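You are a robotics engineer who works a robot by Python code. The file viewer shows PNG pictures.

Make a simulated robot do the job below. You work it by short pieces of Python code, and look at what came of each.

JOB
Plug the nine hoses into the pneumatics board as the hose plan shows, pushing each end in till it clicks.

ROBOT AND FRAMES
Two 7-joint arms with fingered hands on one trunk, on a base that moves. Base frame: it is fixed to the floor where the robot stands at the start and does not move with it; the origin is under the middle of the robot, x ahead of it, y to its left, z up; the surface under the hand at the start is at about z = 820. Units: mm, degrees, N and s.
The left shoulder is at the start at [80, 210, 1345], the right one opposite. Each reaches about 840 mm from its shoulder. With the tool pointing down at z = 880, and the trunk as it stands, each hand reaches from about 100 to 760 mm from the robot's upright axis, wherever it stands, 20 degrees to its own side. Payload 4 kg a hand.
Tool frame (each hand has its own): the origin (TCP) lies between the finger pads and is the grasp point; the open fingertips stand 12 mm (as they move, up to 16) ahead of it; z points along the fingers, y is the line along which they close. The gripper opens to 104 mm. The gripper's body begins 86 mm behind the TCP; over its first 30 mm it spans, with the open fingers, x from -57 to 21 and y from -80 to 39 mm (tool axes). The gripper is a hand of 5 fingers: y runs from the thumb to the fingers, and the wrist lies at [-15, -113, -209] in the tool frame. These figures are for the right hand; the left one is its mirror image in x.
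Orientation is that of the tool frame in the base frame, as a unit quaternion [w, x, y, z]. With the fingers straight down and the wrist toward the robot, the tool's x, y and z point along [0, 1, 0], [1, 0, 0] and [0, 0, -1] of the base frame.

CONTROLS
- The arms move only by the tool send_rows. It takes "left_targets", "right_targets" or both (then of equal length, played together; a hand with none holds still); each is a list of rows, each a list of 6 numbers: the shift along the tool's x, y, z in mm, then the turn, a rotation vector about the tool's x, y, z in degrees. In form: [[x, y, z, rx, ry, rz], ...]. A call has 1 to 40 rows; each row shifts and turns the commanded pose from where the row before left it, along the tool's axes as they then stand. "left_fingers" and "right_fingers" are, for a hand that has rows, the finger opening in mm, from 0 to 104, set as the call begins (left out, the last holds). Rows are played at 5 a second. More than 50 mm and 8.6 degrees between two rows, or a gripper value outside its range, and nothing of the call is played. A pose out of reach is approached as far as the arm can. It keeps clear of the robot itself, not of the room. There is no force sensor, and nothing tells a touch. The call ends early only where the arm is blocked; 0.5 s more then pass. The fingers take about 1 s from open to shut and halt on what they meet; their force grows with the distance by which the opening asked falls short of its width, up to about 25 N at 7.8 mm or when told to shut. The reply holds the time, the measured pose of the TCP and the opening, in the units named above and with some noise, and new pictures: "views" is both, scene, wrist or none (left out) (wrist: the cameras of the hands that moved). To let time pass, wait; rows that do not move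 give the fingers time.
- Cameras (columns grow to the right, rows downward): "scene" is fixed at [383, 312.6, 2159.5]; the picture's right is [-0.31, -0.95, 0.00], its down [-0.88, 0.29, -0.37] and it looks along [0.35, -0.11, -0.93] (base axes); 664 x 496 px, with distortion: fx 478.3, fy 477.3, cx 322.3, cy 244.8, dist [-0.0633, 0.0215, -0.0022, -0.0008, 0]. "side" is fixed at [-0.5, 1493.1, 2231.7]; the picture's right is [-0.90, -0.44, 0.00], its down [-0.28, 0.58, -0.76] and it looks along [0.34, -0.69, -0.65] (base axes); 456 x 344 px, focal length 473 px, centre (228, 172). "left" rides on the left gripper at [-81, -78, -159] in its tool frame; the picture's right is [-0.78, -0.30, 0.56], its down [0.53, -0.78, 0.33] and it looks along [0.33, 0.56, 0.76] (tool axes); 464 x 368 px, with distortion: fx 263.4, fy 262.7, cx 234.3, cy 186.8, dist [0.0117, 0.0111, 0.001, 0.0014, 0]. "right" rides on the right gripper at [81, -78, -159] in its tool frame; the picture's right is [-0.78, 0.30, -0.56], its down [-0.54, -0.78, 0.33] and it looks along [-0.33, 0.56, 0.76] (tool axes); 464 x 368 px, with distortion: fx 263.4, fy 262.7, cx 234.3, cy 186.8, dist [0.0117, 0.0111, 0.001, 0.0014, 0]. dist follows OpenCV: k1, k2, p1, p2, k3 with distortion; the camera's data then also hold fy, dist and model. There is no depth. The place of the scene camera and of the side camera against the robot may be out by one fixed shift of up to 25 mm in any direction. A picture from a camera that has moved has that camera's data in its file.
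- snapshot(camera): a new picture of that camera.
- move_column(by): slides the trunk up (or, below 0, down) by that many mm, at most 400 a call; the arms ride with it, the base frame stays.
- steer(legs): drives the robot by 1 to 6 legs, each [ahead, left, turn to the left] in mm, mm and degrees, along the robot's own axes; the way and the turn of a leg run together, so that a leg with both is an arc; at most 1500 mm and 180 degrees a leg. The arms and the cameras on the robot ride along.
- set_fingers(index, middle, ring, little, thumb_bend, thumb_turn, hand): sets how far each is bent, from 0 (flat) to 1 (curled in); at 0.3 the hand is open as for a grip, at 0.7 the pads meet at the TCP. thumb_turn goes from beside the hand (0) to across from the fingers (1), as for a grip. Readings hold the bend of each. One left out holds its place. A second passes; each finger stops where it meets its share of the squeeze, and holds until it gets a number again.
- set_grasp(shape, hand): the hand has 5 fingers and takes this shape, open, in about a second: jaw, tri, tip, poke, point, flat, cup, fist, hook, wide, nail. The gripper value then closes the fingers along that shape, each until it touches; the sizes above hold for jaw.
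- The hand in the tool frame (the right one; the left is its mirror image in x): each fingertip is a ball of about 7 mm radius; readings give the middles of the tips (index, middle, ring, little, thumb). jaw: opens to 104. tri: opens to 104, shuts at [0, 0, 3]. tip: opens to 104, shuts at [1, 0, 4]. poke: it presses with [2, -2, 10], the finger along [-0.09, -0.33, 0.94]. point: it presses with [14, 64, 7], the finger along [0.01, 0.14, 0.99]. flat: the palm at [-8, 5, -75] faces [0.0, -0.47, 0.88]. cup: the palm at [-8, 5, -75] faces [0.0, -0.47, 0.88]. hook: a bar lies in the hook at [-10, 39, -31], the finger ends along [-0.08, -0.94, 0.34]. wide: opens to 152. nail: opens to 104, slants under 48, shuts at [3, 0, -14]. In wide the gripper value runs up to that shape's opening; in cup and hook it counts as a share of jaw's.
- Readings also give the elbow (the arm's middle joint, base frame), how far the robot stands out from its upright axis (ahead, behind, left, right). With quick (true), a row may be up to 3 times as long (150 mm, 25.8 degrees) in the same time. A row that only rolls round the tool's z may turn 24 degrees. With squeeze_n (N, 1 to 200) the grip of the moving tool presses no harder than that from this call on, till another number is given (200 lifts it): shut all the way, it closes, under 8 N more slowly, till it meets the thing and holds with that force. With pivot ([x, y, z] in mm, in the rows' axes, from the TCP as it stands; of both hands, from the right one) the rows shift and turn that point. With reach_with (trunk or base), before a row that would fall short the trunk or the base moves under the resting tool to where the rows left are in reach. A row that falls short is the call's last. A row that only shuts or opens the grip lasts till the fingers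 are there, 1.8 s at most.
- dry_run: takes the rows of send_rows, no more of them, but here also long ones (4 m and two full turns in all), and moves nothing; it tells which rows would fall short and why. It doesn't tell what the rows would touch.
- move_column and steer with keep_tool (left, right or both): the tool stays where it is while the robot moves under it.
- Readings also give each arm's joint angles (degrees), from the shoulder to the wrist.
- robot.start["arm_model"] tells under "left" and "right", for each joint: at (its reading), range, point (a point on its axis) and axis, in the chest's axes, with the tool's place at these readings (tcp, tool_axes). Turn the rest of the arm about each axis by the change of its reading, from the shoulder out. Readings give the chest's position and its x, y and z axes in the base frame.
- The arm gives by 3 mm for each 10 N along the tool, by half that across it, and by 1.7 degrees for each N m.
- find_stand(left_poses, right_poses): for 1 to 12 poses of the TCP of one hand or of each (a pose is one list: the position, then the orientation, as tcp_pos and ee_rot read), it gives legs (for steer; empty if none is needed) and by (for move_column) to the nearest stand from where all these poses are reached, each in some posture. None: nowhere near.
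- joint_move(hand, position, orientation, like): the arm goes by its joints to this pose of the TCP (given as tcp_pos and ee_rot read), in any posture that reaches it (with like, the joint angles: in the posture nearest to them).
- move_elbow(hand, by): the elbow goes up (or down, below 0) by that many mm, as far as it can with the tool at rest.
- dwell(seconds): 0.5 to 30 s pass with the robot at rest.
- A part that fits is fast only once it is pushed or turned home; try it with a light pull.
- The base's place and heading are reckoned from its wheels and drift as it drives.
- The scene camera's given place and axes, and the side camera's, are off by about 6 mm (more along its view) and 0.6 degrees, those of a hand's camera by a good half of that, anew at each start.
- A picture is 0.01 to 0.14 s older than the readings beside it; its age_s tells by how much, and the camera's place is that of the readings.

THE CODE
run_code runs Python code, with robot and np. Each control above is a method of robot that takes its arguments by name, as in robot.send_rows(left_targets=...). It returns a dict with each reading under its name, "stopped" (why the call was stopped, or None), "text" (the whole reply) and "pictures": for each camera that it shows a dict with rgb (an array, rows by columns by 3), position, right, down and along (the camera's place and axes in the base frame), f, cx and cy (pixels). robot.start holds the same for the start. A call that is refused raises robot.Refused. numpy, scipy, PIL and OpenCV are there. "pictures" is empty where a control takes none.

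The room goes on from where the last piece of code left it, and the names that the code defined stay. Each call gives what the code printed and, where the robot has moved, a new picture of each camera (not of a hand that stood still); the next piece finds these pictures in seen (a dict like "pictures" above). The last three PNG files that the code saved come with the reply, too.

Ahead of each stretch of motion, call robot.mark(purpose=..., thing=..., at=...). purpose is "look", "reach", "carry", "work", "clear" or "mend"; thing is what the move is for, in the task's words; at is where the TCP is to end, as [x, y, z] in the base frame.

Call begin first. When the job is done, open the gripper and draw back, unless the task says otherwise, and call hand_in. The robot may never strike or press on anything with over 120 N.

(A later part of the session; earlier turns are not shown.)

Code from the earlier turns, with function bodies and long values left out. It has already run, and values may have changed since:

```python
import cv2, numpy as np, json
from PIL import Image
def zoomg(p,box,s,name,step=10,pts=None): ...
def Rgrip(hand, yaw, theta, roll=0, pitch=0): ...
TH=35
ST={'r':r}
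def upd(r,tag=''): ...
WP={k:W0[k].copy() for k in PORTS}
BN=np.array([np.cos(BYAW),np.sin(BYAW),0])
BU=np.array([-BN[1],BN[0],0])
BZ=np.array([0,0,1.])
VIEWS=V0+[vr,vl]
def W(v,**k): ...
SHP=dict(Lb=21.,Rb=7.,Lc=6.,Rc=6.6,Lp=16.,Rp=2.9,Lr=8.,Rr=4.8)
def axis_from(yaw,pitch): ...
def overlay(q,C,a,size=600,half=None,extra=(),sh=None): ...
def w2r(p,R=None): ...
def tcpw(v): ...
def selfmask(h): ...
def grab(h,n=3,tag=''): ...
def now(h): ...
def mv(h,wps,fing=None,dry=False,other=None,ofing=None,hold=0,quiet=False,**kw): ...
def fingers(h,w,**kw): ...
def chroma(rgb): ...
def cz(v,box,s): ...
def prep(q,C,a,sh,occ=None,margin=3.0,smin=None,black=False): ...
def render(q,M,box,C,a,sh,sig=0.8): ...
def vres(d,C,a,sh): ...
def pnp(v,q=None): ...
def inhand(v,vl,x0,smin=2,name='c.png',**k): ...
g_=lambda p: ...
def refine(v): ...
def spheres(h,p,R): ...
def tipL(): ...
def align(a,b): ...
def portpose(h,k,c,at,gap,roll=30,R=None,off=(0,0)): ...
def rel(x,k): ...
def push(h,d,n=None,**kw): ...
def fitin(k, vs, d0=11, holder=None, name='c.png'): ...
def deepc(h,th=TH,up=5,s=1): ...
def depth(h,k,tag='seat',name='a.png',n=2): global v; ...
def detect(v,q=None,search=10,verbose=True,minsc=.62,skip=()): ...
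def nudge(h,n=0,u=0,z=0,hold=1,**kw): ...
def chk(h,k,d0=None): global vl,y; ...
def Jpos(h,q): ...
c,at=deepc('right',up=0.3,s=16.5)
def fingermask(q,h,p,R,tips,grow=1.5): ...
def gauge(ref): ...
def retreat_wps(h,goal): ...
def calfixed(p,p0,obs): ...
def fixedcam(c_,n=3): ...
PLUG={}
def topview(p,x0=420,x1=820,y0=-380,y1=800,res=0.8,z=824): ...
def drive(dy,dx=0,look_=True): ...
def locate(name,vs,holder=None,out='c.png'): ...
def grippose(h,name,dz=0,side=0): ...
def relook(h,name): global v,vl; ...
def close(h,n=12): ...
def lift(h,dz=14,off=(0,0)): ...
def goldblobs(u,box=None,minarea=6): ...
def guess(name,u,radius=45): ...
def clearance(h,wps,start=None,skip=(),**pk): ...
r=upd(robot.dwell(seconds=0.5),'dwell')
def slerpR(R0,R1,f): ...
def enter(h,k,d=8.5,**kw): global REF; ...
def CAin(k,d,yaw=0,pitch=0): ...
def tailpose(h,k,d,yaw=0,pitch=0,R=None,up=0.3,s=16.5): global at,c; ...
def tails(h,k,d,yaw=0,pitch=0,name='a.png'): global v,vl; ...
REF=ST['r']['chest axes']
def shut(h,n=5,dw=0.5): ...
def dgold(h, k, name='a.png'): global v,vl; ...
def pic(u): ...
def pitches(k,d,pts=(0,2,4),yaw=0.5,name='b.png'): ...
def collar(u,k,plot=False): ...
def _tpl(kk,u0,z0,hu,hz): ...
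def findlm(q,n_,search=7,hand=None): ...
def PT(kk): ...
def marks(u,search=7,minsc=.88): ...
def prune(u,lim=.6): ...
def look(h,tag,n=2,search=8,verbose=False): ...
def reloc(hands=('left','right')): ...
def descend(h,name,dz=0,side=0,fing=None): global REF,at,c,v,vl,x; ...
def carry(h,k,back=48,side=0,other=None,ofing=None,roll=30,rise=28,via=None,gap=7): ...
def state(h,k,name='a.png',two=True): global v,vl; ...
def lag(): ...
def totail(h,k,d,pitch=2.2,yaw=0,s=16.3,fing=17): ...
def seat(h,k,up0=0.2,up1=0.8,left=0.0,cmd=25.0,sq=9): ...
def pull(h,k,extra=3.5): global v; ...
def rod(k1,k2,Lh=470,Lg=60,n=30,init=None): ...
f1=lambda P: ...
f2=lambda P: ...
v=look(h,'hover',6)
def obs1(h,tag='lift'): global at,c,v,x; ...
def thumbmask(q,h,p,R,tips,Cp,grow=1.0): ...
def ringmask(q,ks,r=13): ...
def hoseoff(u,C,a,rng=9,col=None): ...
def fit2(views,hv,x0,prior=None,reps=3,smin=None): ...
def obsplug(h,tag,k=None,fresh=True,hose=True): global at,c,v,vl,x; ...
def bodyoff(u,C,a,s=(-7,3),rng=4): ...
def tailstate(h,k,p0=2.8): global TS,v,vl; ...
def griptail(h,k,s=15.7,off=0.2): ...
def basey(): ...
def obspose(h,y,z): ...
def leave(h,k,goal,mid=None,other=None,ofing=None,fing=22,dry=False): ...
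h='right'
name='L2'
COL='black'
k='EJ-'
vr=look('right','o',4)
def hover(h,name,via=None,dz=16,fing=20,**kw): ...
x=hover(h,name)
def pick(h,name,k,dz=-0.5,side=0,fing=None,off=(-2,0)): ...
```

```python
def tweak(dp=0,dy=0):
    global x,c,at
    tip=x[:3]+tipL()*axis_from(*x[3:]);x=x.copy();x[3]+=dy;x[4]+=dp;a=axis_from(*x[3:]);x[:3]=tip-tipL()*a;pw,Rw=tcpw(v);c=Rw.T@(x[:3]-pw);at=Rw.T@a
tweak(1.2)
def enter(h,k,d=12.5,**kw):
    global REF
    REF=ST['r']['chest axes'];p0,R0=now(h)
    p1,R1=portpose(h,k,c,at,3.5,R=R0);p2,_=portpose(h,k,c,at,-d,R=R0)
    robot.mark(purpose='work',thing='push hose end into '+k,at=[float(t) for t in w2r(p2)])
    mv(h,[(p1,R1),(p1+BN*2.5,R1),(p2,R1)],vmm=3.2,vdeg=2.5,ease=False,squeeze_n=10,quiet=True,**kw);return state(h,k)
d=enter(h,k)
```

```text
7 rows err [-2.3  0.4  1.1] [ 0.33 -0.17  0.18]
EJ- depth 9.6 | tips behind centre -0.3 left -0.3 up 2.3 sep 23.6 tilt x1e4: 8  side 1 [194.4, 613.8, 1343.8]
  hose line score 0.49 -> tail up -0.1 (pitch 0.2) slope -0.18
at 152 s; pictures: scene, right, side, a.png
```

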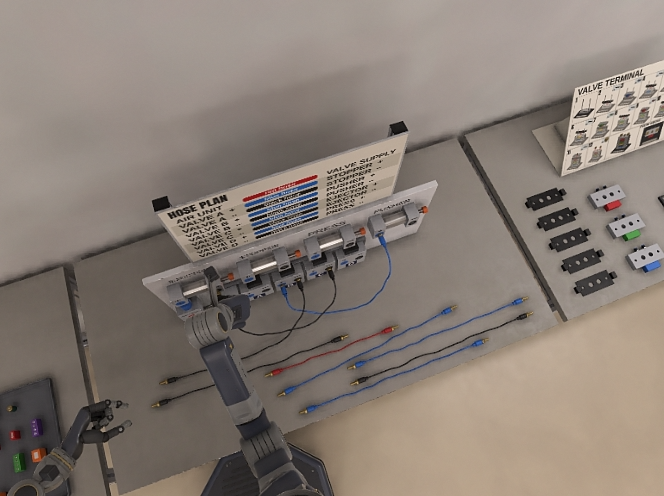

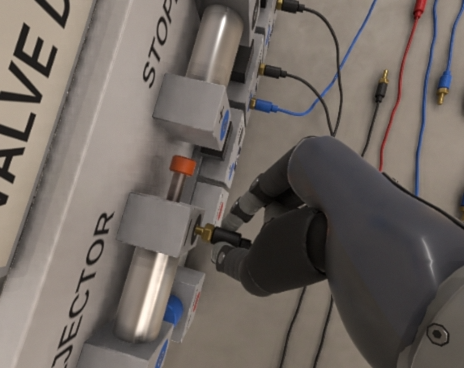

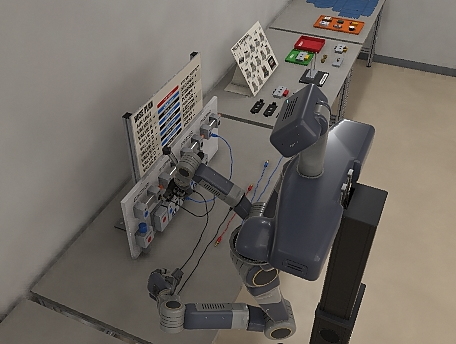

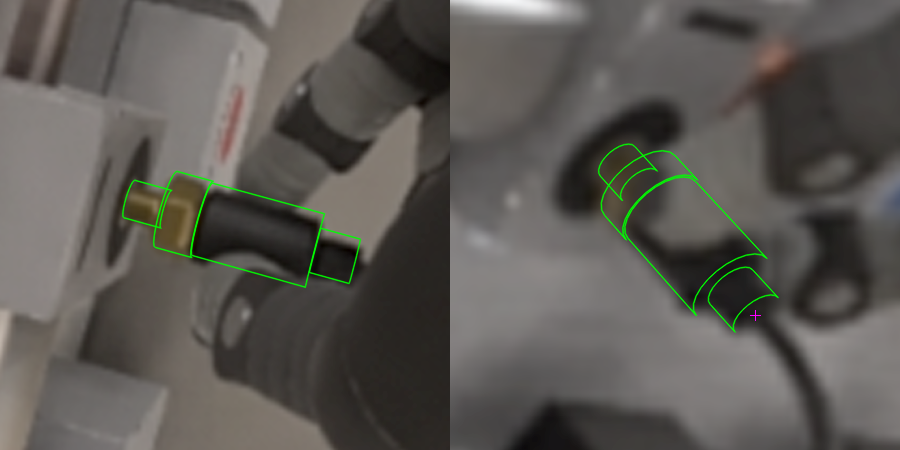

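```python
d=totail(h,k,d,pitch=2.5,s=16.0)
if abs(TS['off'])<2.2 and 14<TS['s']<18 and d>8:
    os.replace('a.png','b.png') if 'os' in globals() else None
    d=griptail(h,k)
```

```text
4 rows err [ 2.4  1.7 -0.3] [-0.16 -0.14  0.13]
EJ- depth 9.0 yaw -0.5 pitch 1.3 (scores 0.64 0.50) | tips behind 16.0 left 0.3 up -2.4 -> off pinch plane -2.3 sep 32.5 | vs axis left 0.7 up -3.4 tilt x1e4: -1  side 0 [195.7, 613.8, 1345.0]
at 153 s; pictures: scene, right, side, a.png
```

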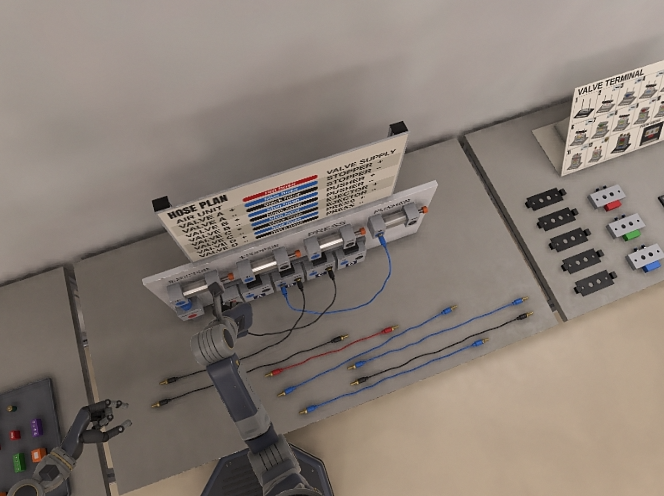

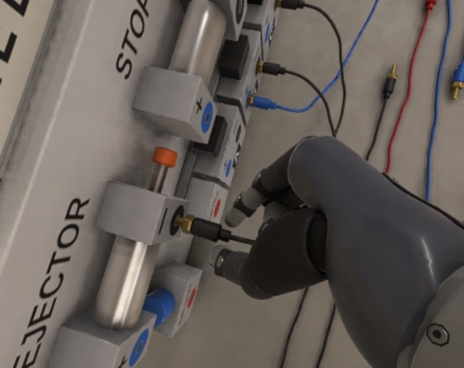

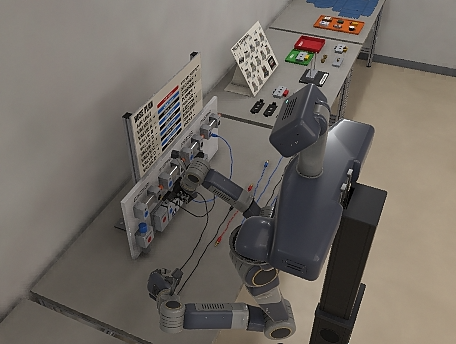

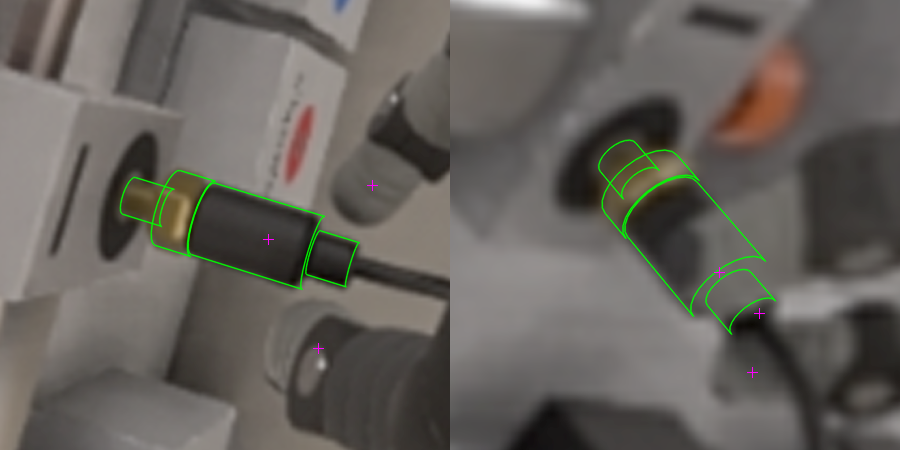

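```python
print(v['tips'][[0,4]],np.round(v['dv'],1),len(v['obs']));d=griptail(h,k,off=-0.3)
```

```text
[[ -0.6  16.6   4.8]
 [ -0.6 -15.9   3.1]] [ 1.3 -1.2 -0.2  0.3  0.4 -0.1] 10
fix [ 0.3 -1.   1.7]
1 rows err [ 0.4 -1.3  0.3] [-0.19 -0.24 -0.06]
EJ- depth 9.2 | tips behind centre 15.4 left -0.2 up 0.5 sep 20.1 tilt x1e4: 2  side 1 [195.2, 613.7, 1345.0]
  hose line score 0.49 -> tail up 1.0 (pitch -1.3) slope -0.18
at 155 s; pictures: scene, right, side, a.png
```

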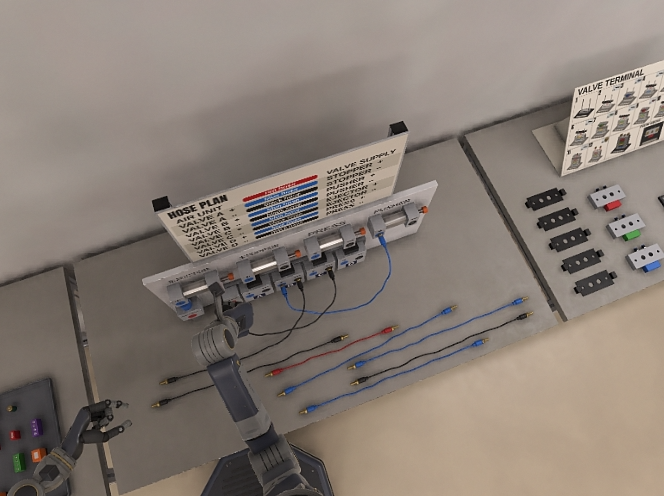

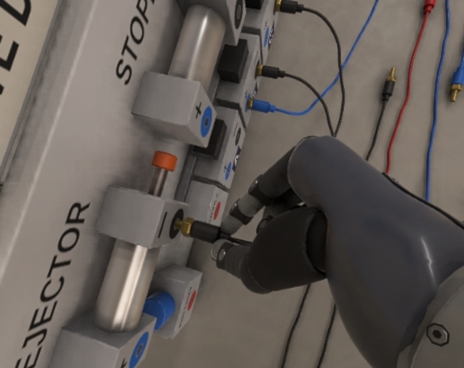

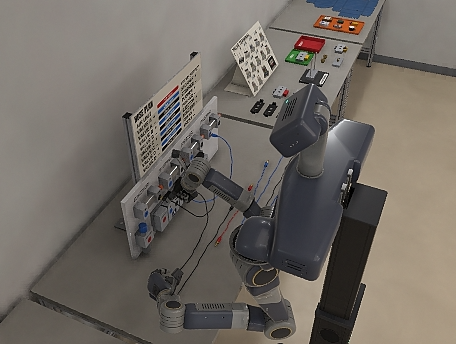

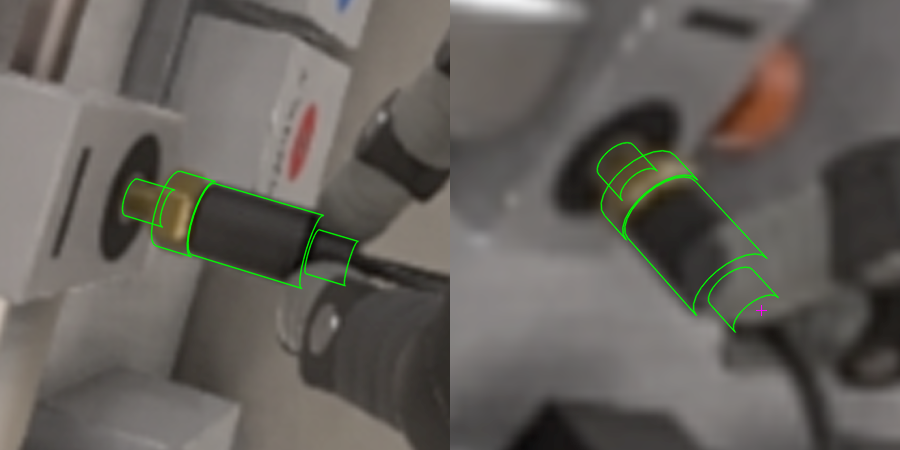

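```python
d=seat(h,k,up0=0.3,left=-0.1,up1=0.6)
if d>14.4: pull(h,k,2.5)
```

```text
push 16.5 lateral [-0.   0.1 -0.2]
5 rows err [-8.4 -1.1  0.3] [-0.13  0.36 -0.22]
EJ- depth 15.1 | tips behind centre 13.8 left -1.6 up -0.2 sep 21.2 tilt x1e4: 33  side 5 [190.6, 612.9, 1345.2]
  hose line score 0.50 -> tail up 0.7 (pitch -1.2) slope -0.28
3 rows err [11.7  2.4  0.7] [ 0.23 -0.73  0.3 ]
after pull EJ- 15.0 8 tilt x1e4: -7  side 1 [195.9, 613.4, 1344.7]
at 158 s; pictures: scene, right, side, a.png
```

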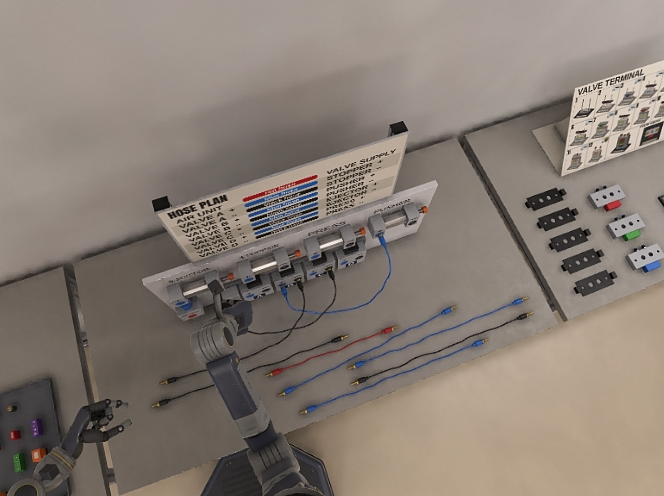

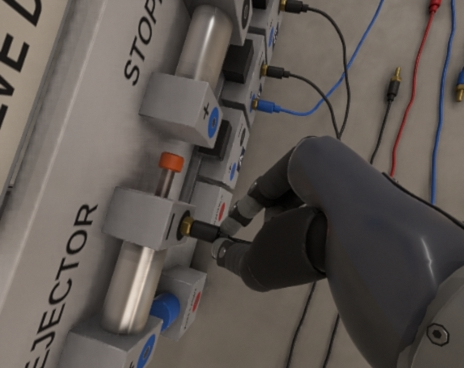

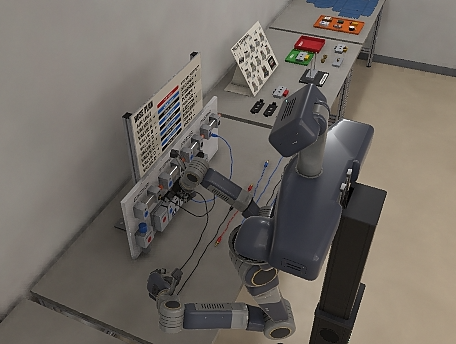

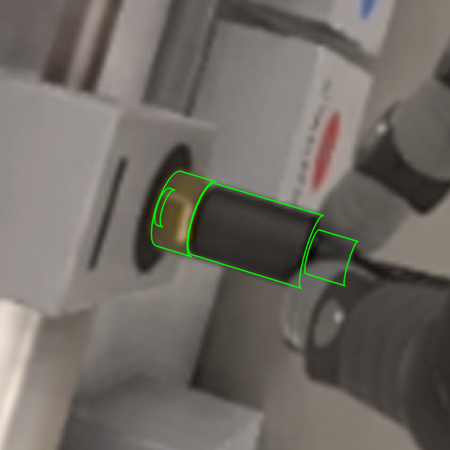

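```python
for u in VIEWS:
    if u['hand']=='right' and 53<u['t']<57:
        u2=dict(u);u2['obs']=dict(u['obs']);u2['obs'].update(marks(u2,5));prune(u2);print(u['t'],collar(u2,'B+'),len(u2['obs']),end=' | ')
print()
ps=fixedcam('scene');Image.fromarray(topview(ps,540,860,300,820,0.5)).save('a.png')
vl=look('left','o',4);print(now('left')[0])
p,R=grippose(h,'L3',16);Xo,ro=spheres('left',*now('left'));X,rad=spheres(h,p,R);print((np.linalg.norm(X[:,None]-Xo[None],axis=2)-rad[:,None]-ro[None]).min())
```

```text
53.4 11.4 13 | 54.0 15.4 13 | 54.5 15.3 13 | 55.7 15.3 12 | 56.6 14.7 13 | 
[ 573.64063684  745.12390962 1030.7332871 ]
56.428927512055154
at 158 s; pictures: a.png
```

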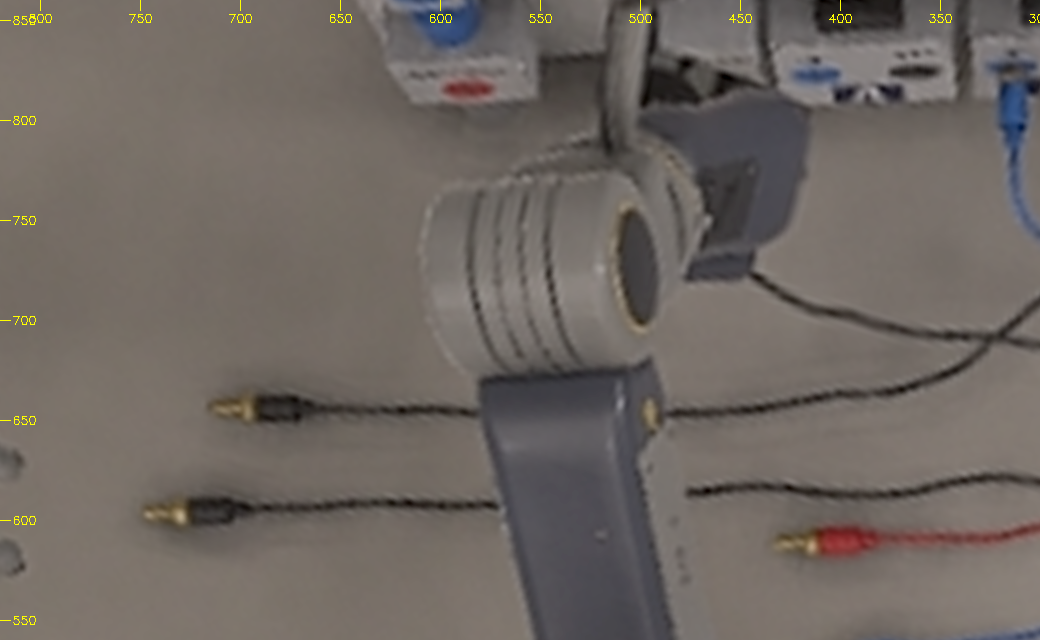

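```python
def swing(h,k,name,mid=None,other=None,ofing=None,up=45,dry=False):
    p,R=grippose(h,name,16);wps=retreat_wps(h,(p,R));w1=wps[1];a=axis_from(PLUG[name][3],0)
    pre=p+[0,0,up]-15*a;m=(w1[0]+pre)/2+[-20,0,25] if mid is None else np.array(mid,float)
    wps=wps[:2]+[(m,slerpR(w1[1],R,.55)),(pre,R),(p,R)]
    cl=clearance(h,wps,skip=(k,));d=mv(h,wps,dry=True,other=other)
    if 'every row' in d['text'] and cl>3 and not dry:
        robot.mark(purpose='reach',thing='next free hose end',at=[float(t) for t in w2r(grippose(h,name)[0])]);mv(h,wps,fing=20,other=other,ofing=ofing,squeeze_n=5);return relook(h,name)
vr=[u for u in VIEWS if u['hand']=='right' and u['tag']=='hover'][-1];locate('L3',[vr],out=None)
name='L3';x=swing(h,'EJ-',name,mid=(680,560,1030))
```

```text
plug [655.34 685.44 827.01  88.84   0.3 ] sd [0.15 0.13 0.15 0.4  0.19] rms 5.5
L3 moved by [-1.6  0.8  0.  -3.8]
clear: board (30.1, 0, 4) table 18 other hand 50 plugs (171.4, 'B+', 0, 10)
17 rows: every row is in reach
17 rows err [-2.2  0.7  0.8] [ 0.05  0.3  -0.14]
right t 161.4 pos [656.9 681.  849. ] w 20.4 tips [0.2, 17.4, 4.6] [-0.1, -18.2, 3.4] q [-26.   5.  -3.  75.   8. -32.  39.] el [ 281.  404. 1046.]
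FEW LANDMARKS right ['AIR']
plug [655.09 680.56 827.03  88.77   0.08] sd [0.3  0.13 0.15 0.73 0.2 ] rms 7.1
L3 moved by [-0.2 -4.9  0.  -0.1]
at 161 s; pictures: scene, right, side, c.png
```

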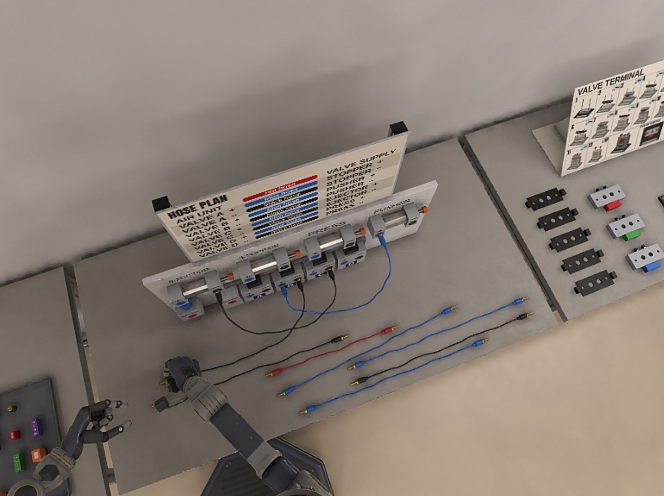

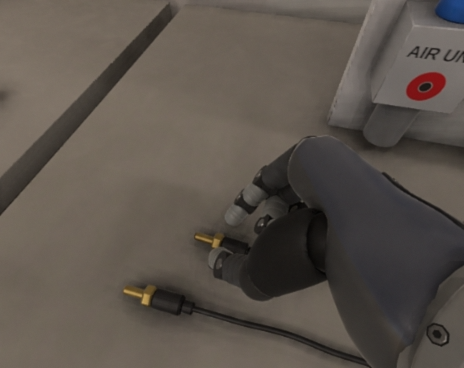

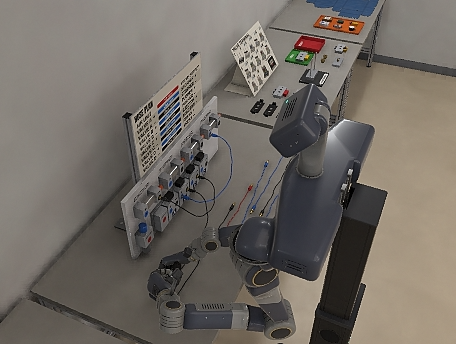

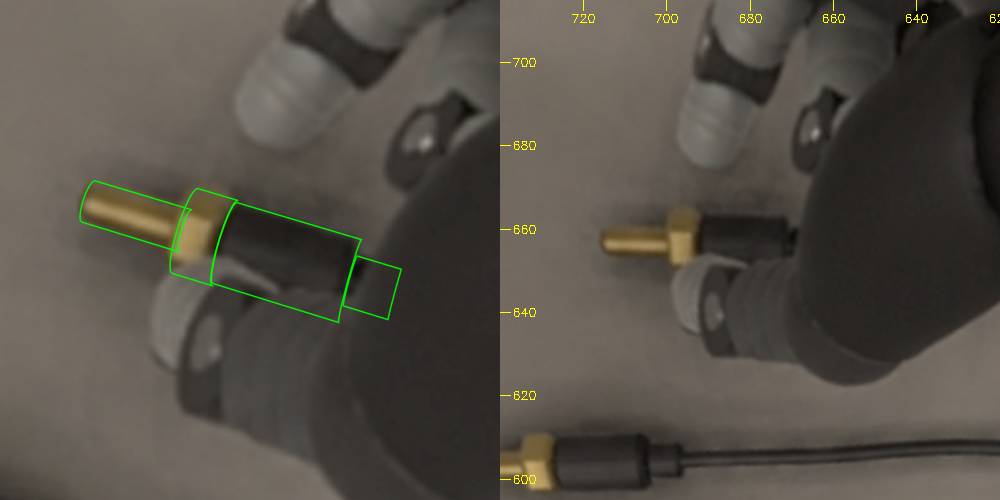

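```python
k='PU-';ok=pick(h,name,k,dz=-0.8,off=(0,-3))
if ok:
    p0,R0=now(h);Rm=Rgrip(h,20,TH,20,pitch=12);pm=np.array([645,basey()[1]-60,1050.])
    wps=[(p0+[0,-12,30],slerpR(R0,Rm,.1)),(np.array([650,610,960.]),slerpR(R0,Rm,.5)),(pm,Rm)]
    clearance(h,wps);d_=mv(h,wps,dry=True)
```

```text
3 rows err [-0.2 -0.4  0.9] [0.08 0.18 0.32]
right t 162.4 pos [658.5 675.  832.3] w 20.8 tips [0.2, 17.4, 4.6] [1.0, -17.6, 3.1] q [-25.   5.  -3.  72.  12. -29.  34.] el [ 279.  406. 1045.]
tilt x1e4: 5  side 1 [194.5, 614.5, 1345.5]
FEW LANDMARKS right ['AIR']
tcp [-0.7 -0.5  1.5] z 832.9
plug [655.33 680.59 827.04  89.48   0.16] sd [0.21 0.09 0.15 0.53 0.2 ] rms 6.0
in hand [-0.7  0.4  6.6] theta 34.8 yaw -0.5 below tips 3.0 ahead 0.5 side 0.5 sep 35.0
right t 163.6 pos [658.4 674.5 832. ] w 10.2 tips [1.2, 12.0, 3.4] [0.6, -11.6, 2.6] q [-25.   5.  -3.  72.  12. -29.  34.] el [ 279.  406. 1045.]
[0.65, 0.95, 0.98, 0.99, 0.67, 1.0]
3 rows err [-1.5  1.  -2. ] [-0.18  0.18 -0.03]
right t 164.7 pos [656.9 672.5 844. ] w 11.0 tips [1.6, 13.4, 3.8] [0.2, -11.2, 2.9] q [-25.   4.  -3.  75.  12. -31.  34.] el [ 275.  403. 1043.]
FEW LANDMARKS right ['AIR']
plug [654.45 676.22 840.    90.92   0.34] sd [0.26 0.12 0.29 0.58 0.37] rms 5.8
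in hand [0.  0.4 5. ] theta 34.5 yaw -1.8 below tips 1.9 ahead 0.2 side -0.7 sep 24.6
clear: board (92.6, 0, 3) table 20 other hand 62 plugs (108.2, 'EJ-', 6, 3)
12 rows: every row is in reach
at 165 s; pictures: scene, right, side, c.png
```

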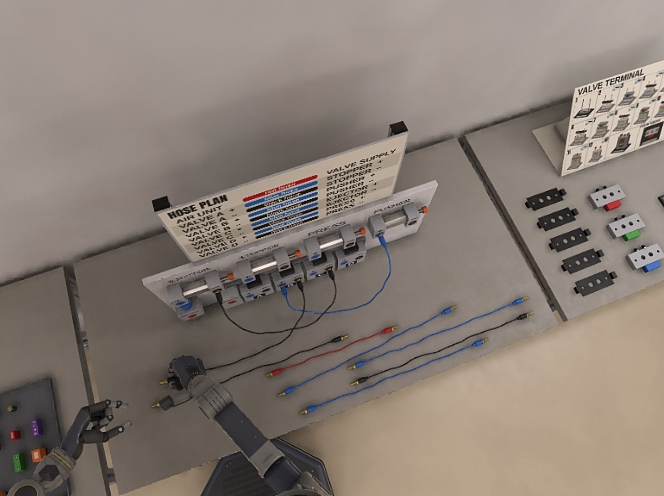

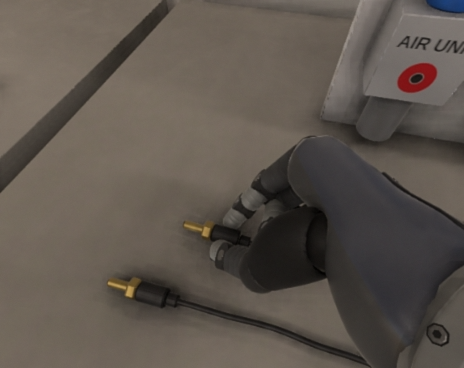

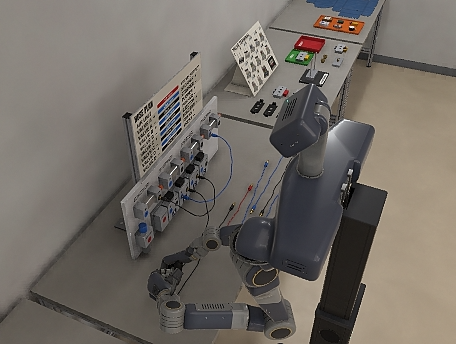

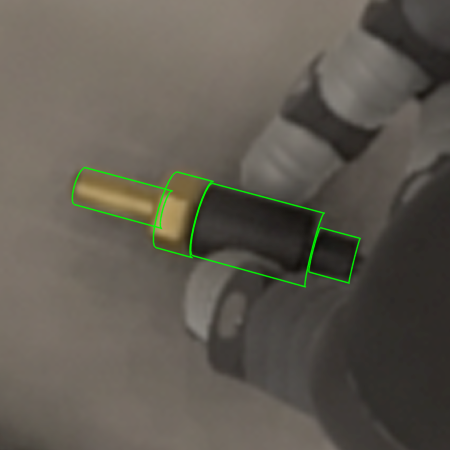

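```python
mv(h,wps,vmm=30,squeeze_n=8);vs=drive(-400,dx=198-basey()[0]);print(ST['r']['right_fingertips'][0],ST['r']['right_fingertips'][4])
zoomg(g_(fixedcam('side')),(130,110,290,270),5,'a.png',step=0);zoomg(g_(fixedcam('scene')),(230,190,430,370),4.5,'b.png',step=0)
```

```text
12 rows err [-1.1  0.3 -1.5] [ 0.64 -0.04 -0.14]
right t 167.6 pos [ 645.4  549.8 1048.5] w 10.7 tips [1.6, 13.4, 3.8] [2.5, -12.5, 3.2] q [-26.   1.  -9. 118. -30. -85. 120.] el [ 262.  398. 1045.]
base [191.2, 211.2, -0.4] t 170.0
epoch 5 [ 5.83 -0.45  0.81] was [ 2.88 -3.46  0.73] [24, 22] max res 0.11
[0.8, 12.0, 4.5] [2.5, -12.5, 3.2]
at 171 s; pictures: scene, right, left, side, a.png, b.png
```

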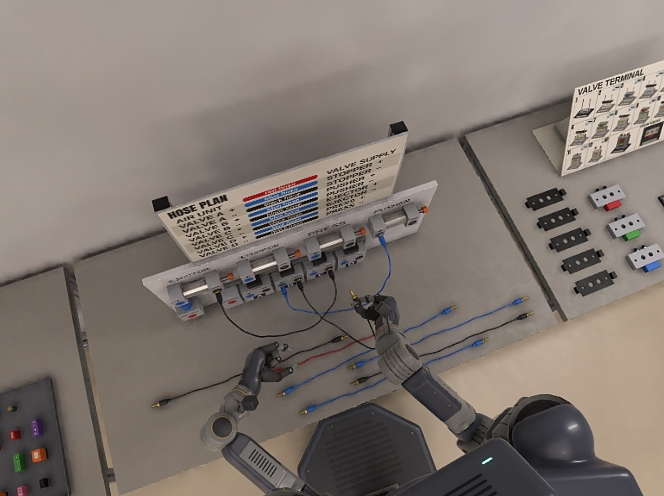

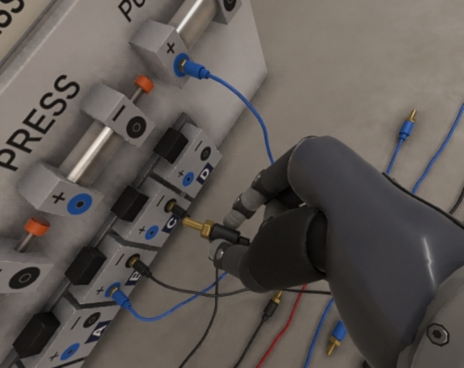

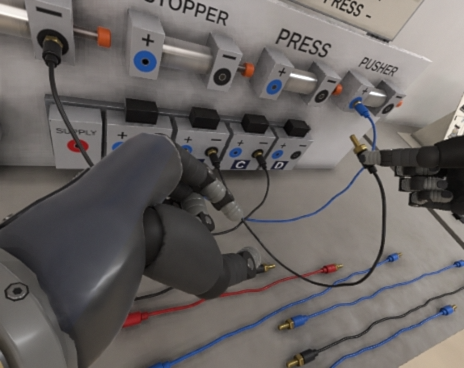

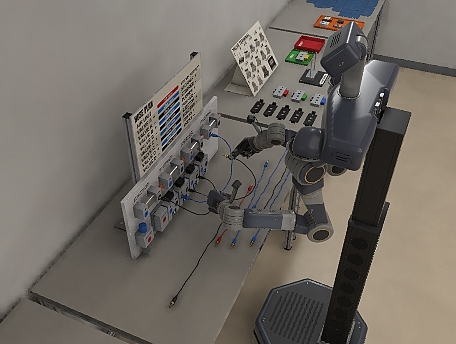

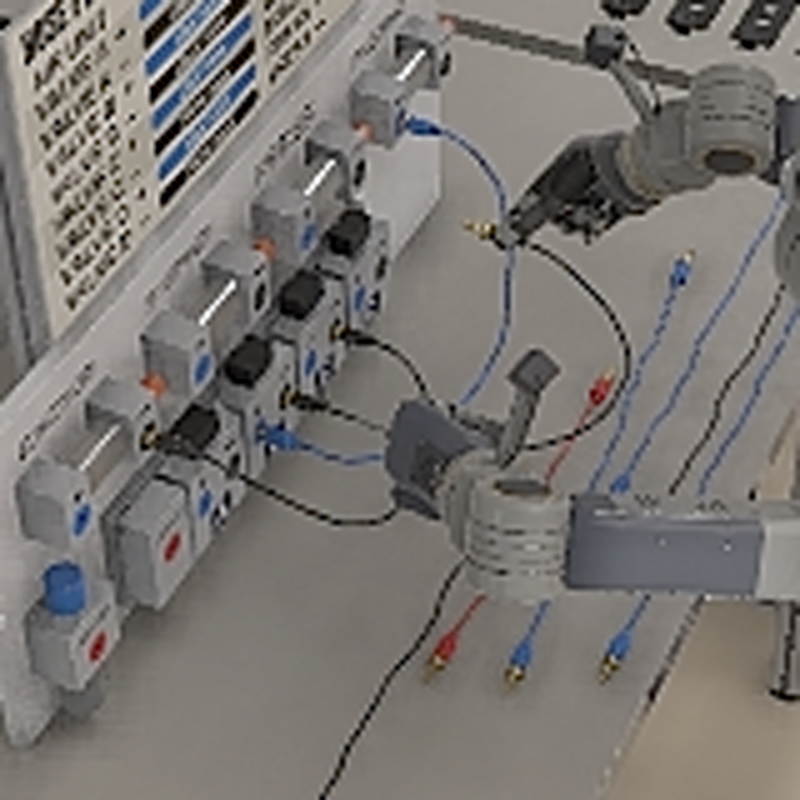

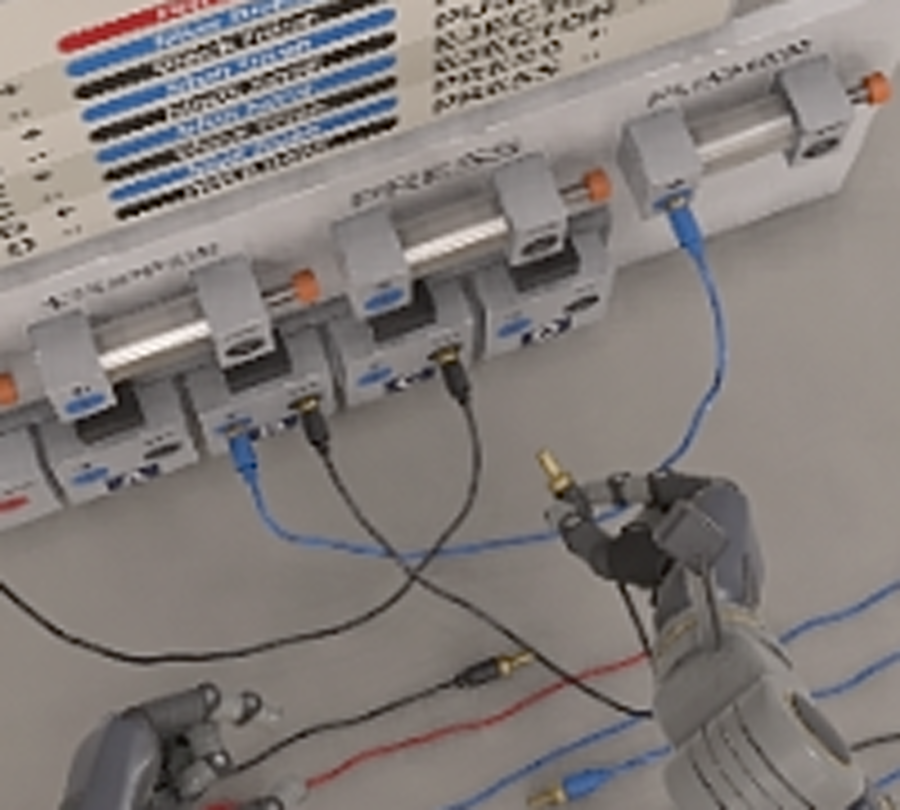

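```python
p,R=portpose(h,k,c,at,7);p0,R0=now(h)
wps=[(np.array([675,25,1048.]),slerpR(R0,R,.5)),(p-BN*42+BU*10+[0,0,3],slerpR(R0,R,.9)),(p-BN*18,R),(p,R)]
ob=[obspose('left',222,1030)];cl=clearance(h,wps);d_=mv(h,wps,dry=True,other=ob)
if 'every row' in d_['text']: mv(h,wps,vmm=28,other=ob);obsplug(h,'pre',k)
```

```text
clear: board (32.1, 8, 4) table 204 other hand 179 plugs (68.3, 'PU+', 8, 4)
9 rows: every row is in reach
12 rows err [ 0.2 -0.7  1.4] [-0.29  0.09 -0.23]
right t 174.0 pos [ 762.   -66.  1040.9] w 11.5 tips [1.6, 13.1, 4.4] [2.5, -12.5, 3.2] q [ -2.  27.  12.  94. -12. -93.  96.] el [ 395.    5. 1072.]
body only: yaw -7.6 pitch 14.1 | hose line: score 0.50 offset 8.6 slope -0.10
in hand [0.9 0.8 5. ] theta 29.0 yaw 1.0 below tips 1.6 ahead -0.5 side 0.5 sep 25.6 sd [0.1 0.2 0.2 0.4 0.6]
PU- tip: depth -6.3 left -0.8 up 2.7 | yaw -5.2 pitch 3.4
at 174 s; pictures: scene, right, left, side, c.png
```

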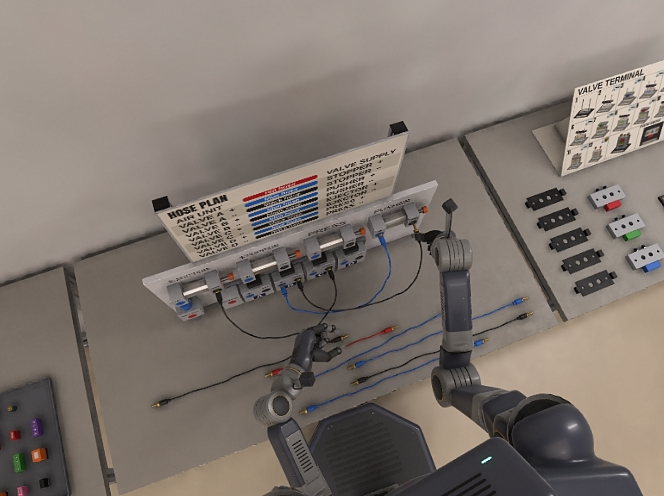

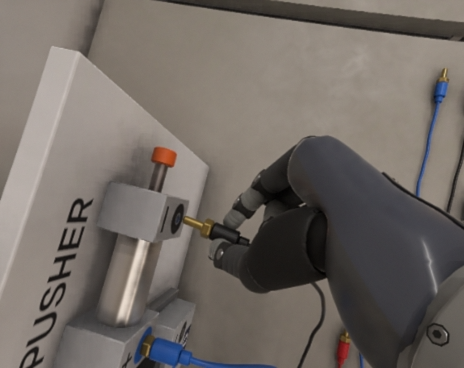

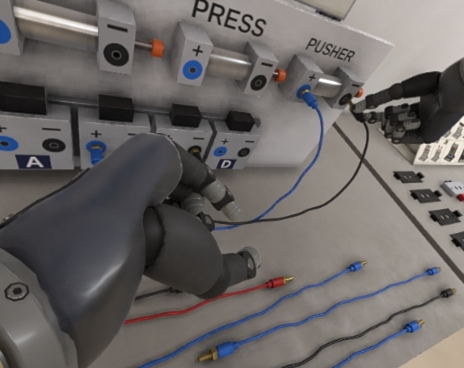

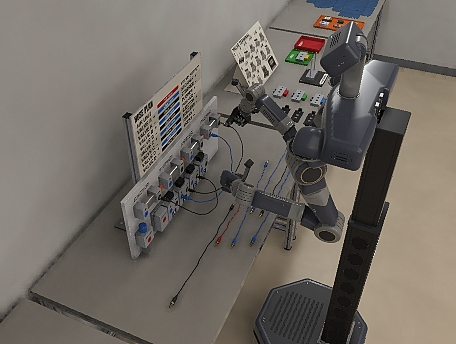

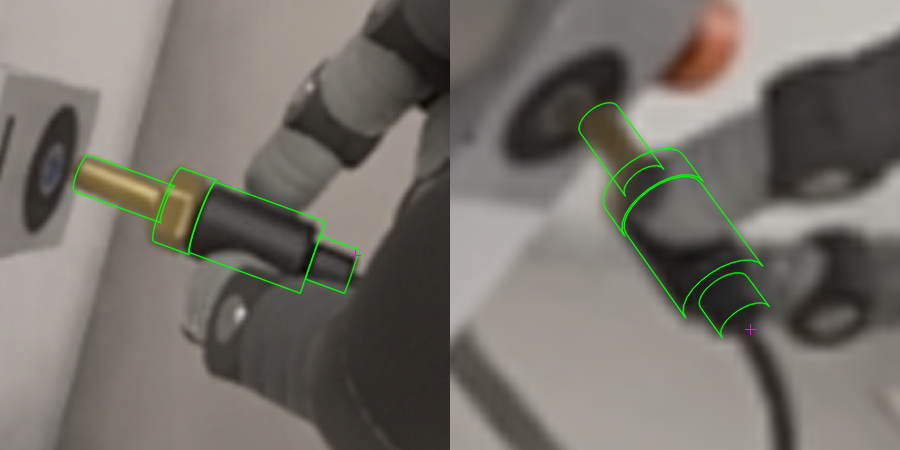

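```python
tweak(0.8,0.3);d=enter(h,k)
import os;os.replace('a.png','b.png')
if d>8.3: d=totail(h,k,d,pitch=1.6,s=16.0)
```

```text
8 rows err [-0.3 -5.8  1.6] [ 0.07 -0.22 -0.12]
PU- depth 6.0 | tips behind centre -4.8 left -1.3 up 4.2 sep 16.0 tilt x1e4: 6  side 3 [195.2, 210.3, 1344.7]
  hose line score 0.50 -> tail up -6.2 (pitch 8.0) slope -0.54
at 176 s; pictures: scene, right, side, b.png
```

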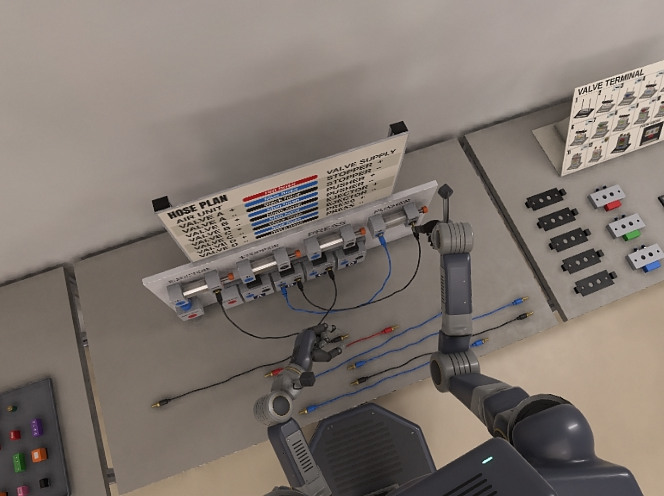

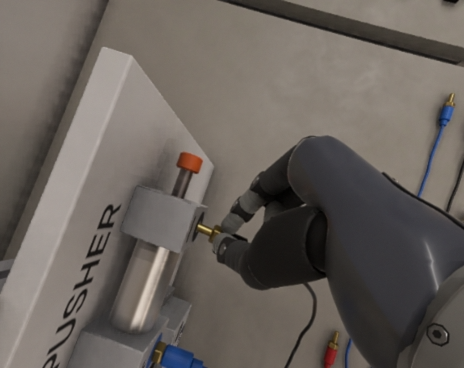

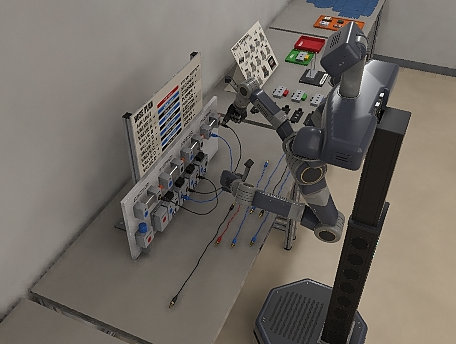

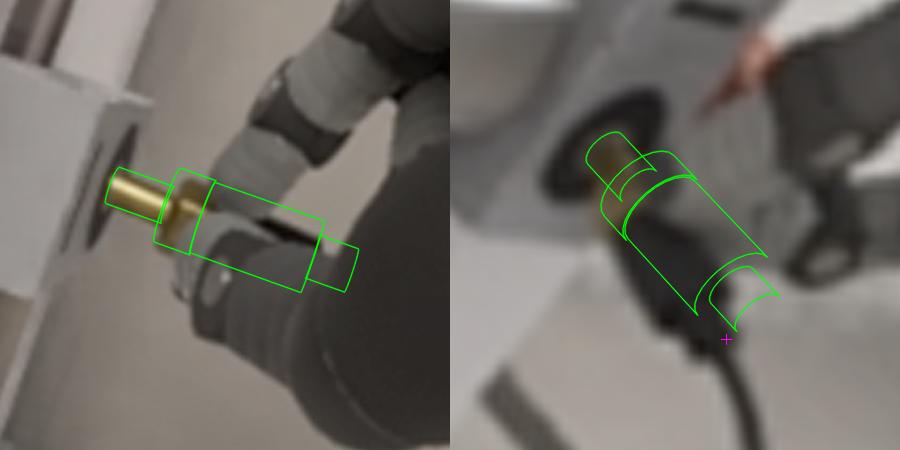

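```python
v=look(h,'s',6);vl=look('left','o',6);print(list(v['obs']),np.round(v['dv'],1),v['tips'][[0,4]])
rows=[]
for u in(v,vl):
    rows.append(np.hstack([overlay(W(u),*CAin(k,d_,0,pt),400,sh=dict(SHP,Lp=16.4-d_)) for d_,pt in((5.5,8),(4.5,11),(3.5,14))]))
Image.fromarray(np.vstack(rows)).save('a.png')
```

```text
['PU-', 'mPU-'] [0.1 3.8 0.7 0.  0.  0. ] [[ 0.6  7.6  3.7]
 [ 2.4 -8.2  2.2]]
at 176 s; pictures: a.png
```

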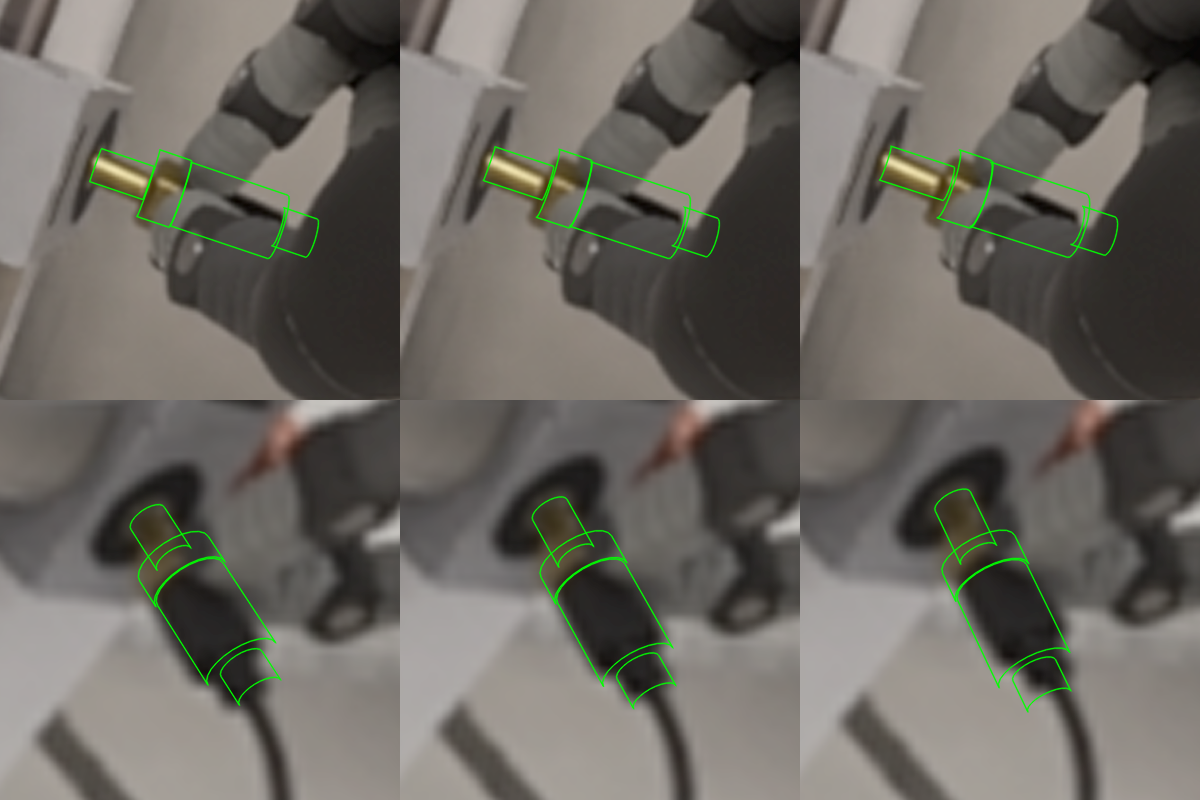

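```python
robot.mark(purpose='mend',thing='grip tail of hose end in pusher -',at=[float(t) for t in w2r(WP[k]-BN*46)])
p,R=tailpose(h,k,5.7,-2,6,s=16.2,up=0);p=p-BN*max(lag(),0);p0,R0=now(h)
mv(h,[(p0-BN*3+BZ*.5,R0),(p0-BN*9-BZ*1.5,slerpR(R0,R,.4)),(p,R)],vmm=6,vdeg=3,ease=False,fing=19,quiet=True);d=tailstate(h,k,p0=6);print(list(v['obs']),np.round(v['dv'],1))
```

```text
5 rows err [ 0.3 -2.9  0.5] [-0.    0.41  0.16]
PU- depth 3.1 yaw -2.6 pitch 5.7 (scores 0.70 0.50) | tips behind 14.1 left -1.0 up 0.1 -> off pinch plane 0.6 sep 26.6 | vs axis left 1.0 up -4.3 tilt x1e4: 2  side -1 [194.5, 211.2, 1344.9]
['D-', 'PU-', 'mPU-', 'lD'] [ 0.3  3.9 -0.8 -0.1 -0.   0. ]
at 178 s; pictures: scene, right, side, a.png
```

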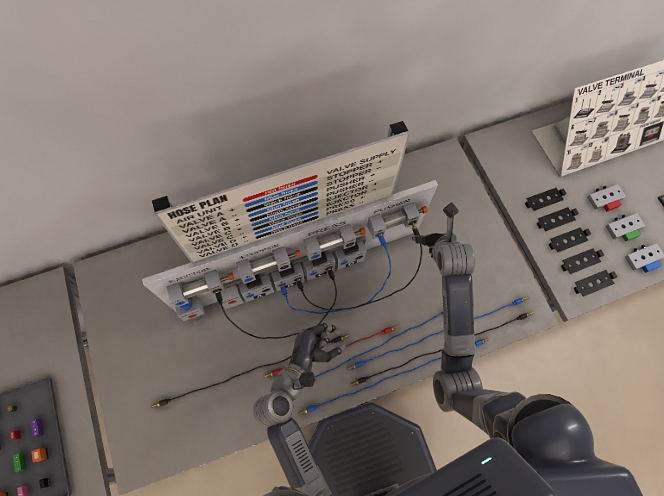

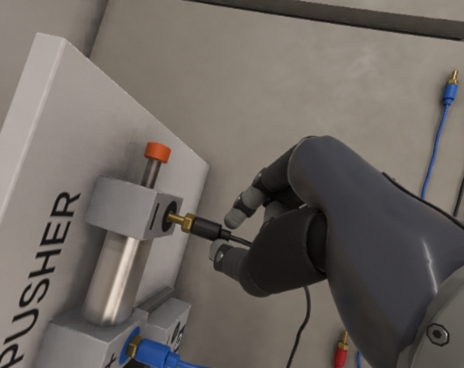

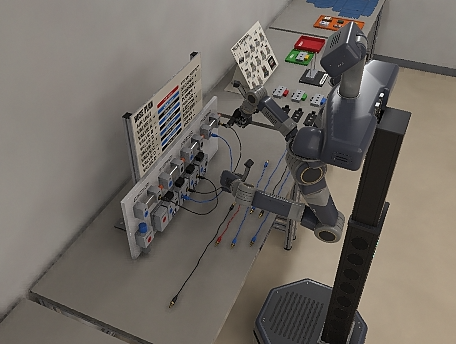

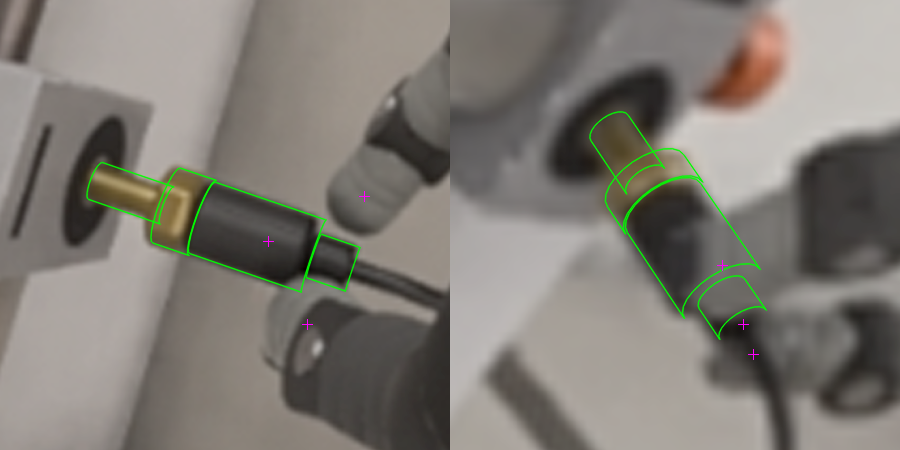

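```python
r=robot.snapshot(camera='right');print(r['t'],r['right_fingertips'][0],r['right_fingertips'][4],r['right_gripper_width'],r['right_bend'])
upd(r,'snap');d=tailstate(h,k,p0=6);os.replace('a.png','b.png')
if 2<d and abs(TS['off'])<1.5: d=griptail(h,k,s=15.2,off=-0.3)
```

```text
Traceback (most recent call last):
  File "code138", line 1, in <module>
    r=robot.snapshot(camera='right');print(r['t'],r['right_fingertips'][0],r['right_fingertips'][4],r['right_gripper_width'],r['right_bend'])
                                           ~^^^^^
KeyError: 't'
at 178 s; pictures: none, as the robot has not moved
```

```python
d=tailstate(h,k,p0=6);os.replace('a.png','b.png');print(ST['r']['right_fingertips'][0],ST['r']['right_fingertips'][4],ST['r']['right_gripper_width'],ST['r']['right_bend'])
if 2<d and abs(TS['off'])<1.5: d=griptail(h,k,s=15.2,off=-0.3)
```

```text
PU- depth 3.1 yaw -2.6 pitch 5.6 (scores 0.69 0.50) | tips behind 14.1 left -0.9 up 0.1 -> off pinch plane 0.5 sep 26.6 | vs axis left 1.0 up -4.3 tilt x1e4: 2  side -1 [194.5, 211.2, 1344.9]
[0.9, 13.3, 2.9] [2.9, -13.2, 2.3] 16.2 [0.66, 1.0, 1.0, 1.0, 0.64, 1.0]
fix [-1.   0.4 -0.7]
1 rows err [-1.4 -4.8 -1. ] [ 0.19  0.06 -0.01]
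PU- depth 2.7 | tips behind centre 15.9 left 2.3 up -5.9 sep 19.4 tilt x1e4: 0  side 0 [194.7, 211.1, 1344.9]
  hose line score 0.50 -> tail up -6.6 (pitch 7.9) slope -0.32
at 179 s; pictures: scene, right, side, b.png, a.png
```

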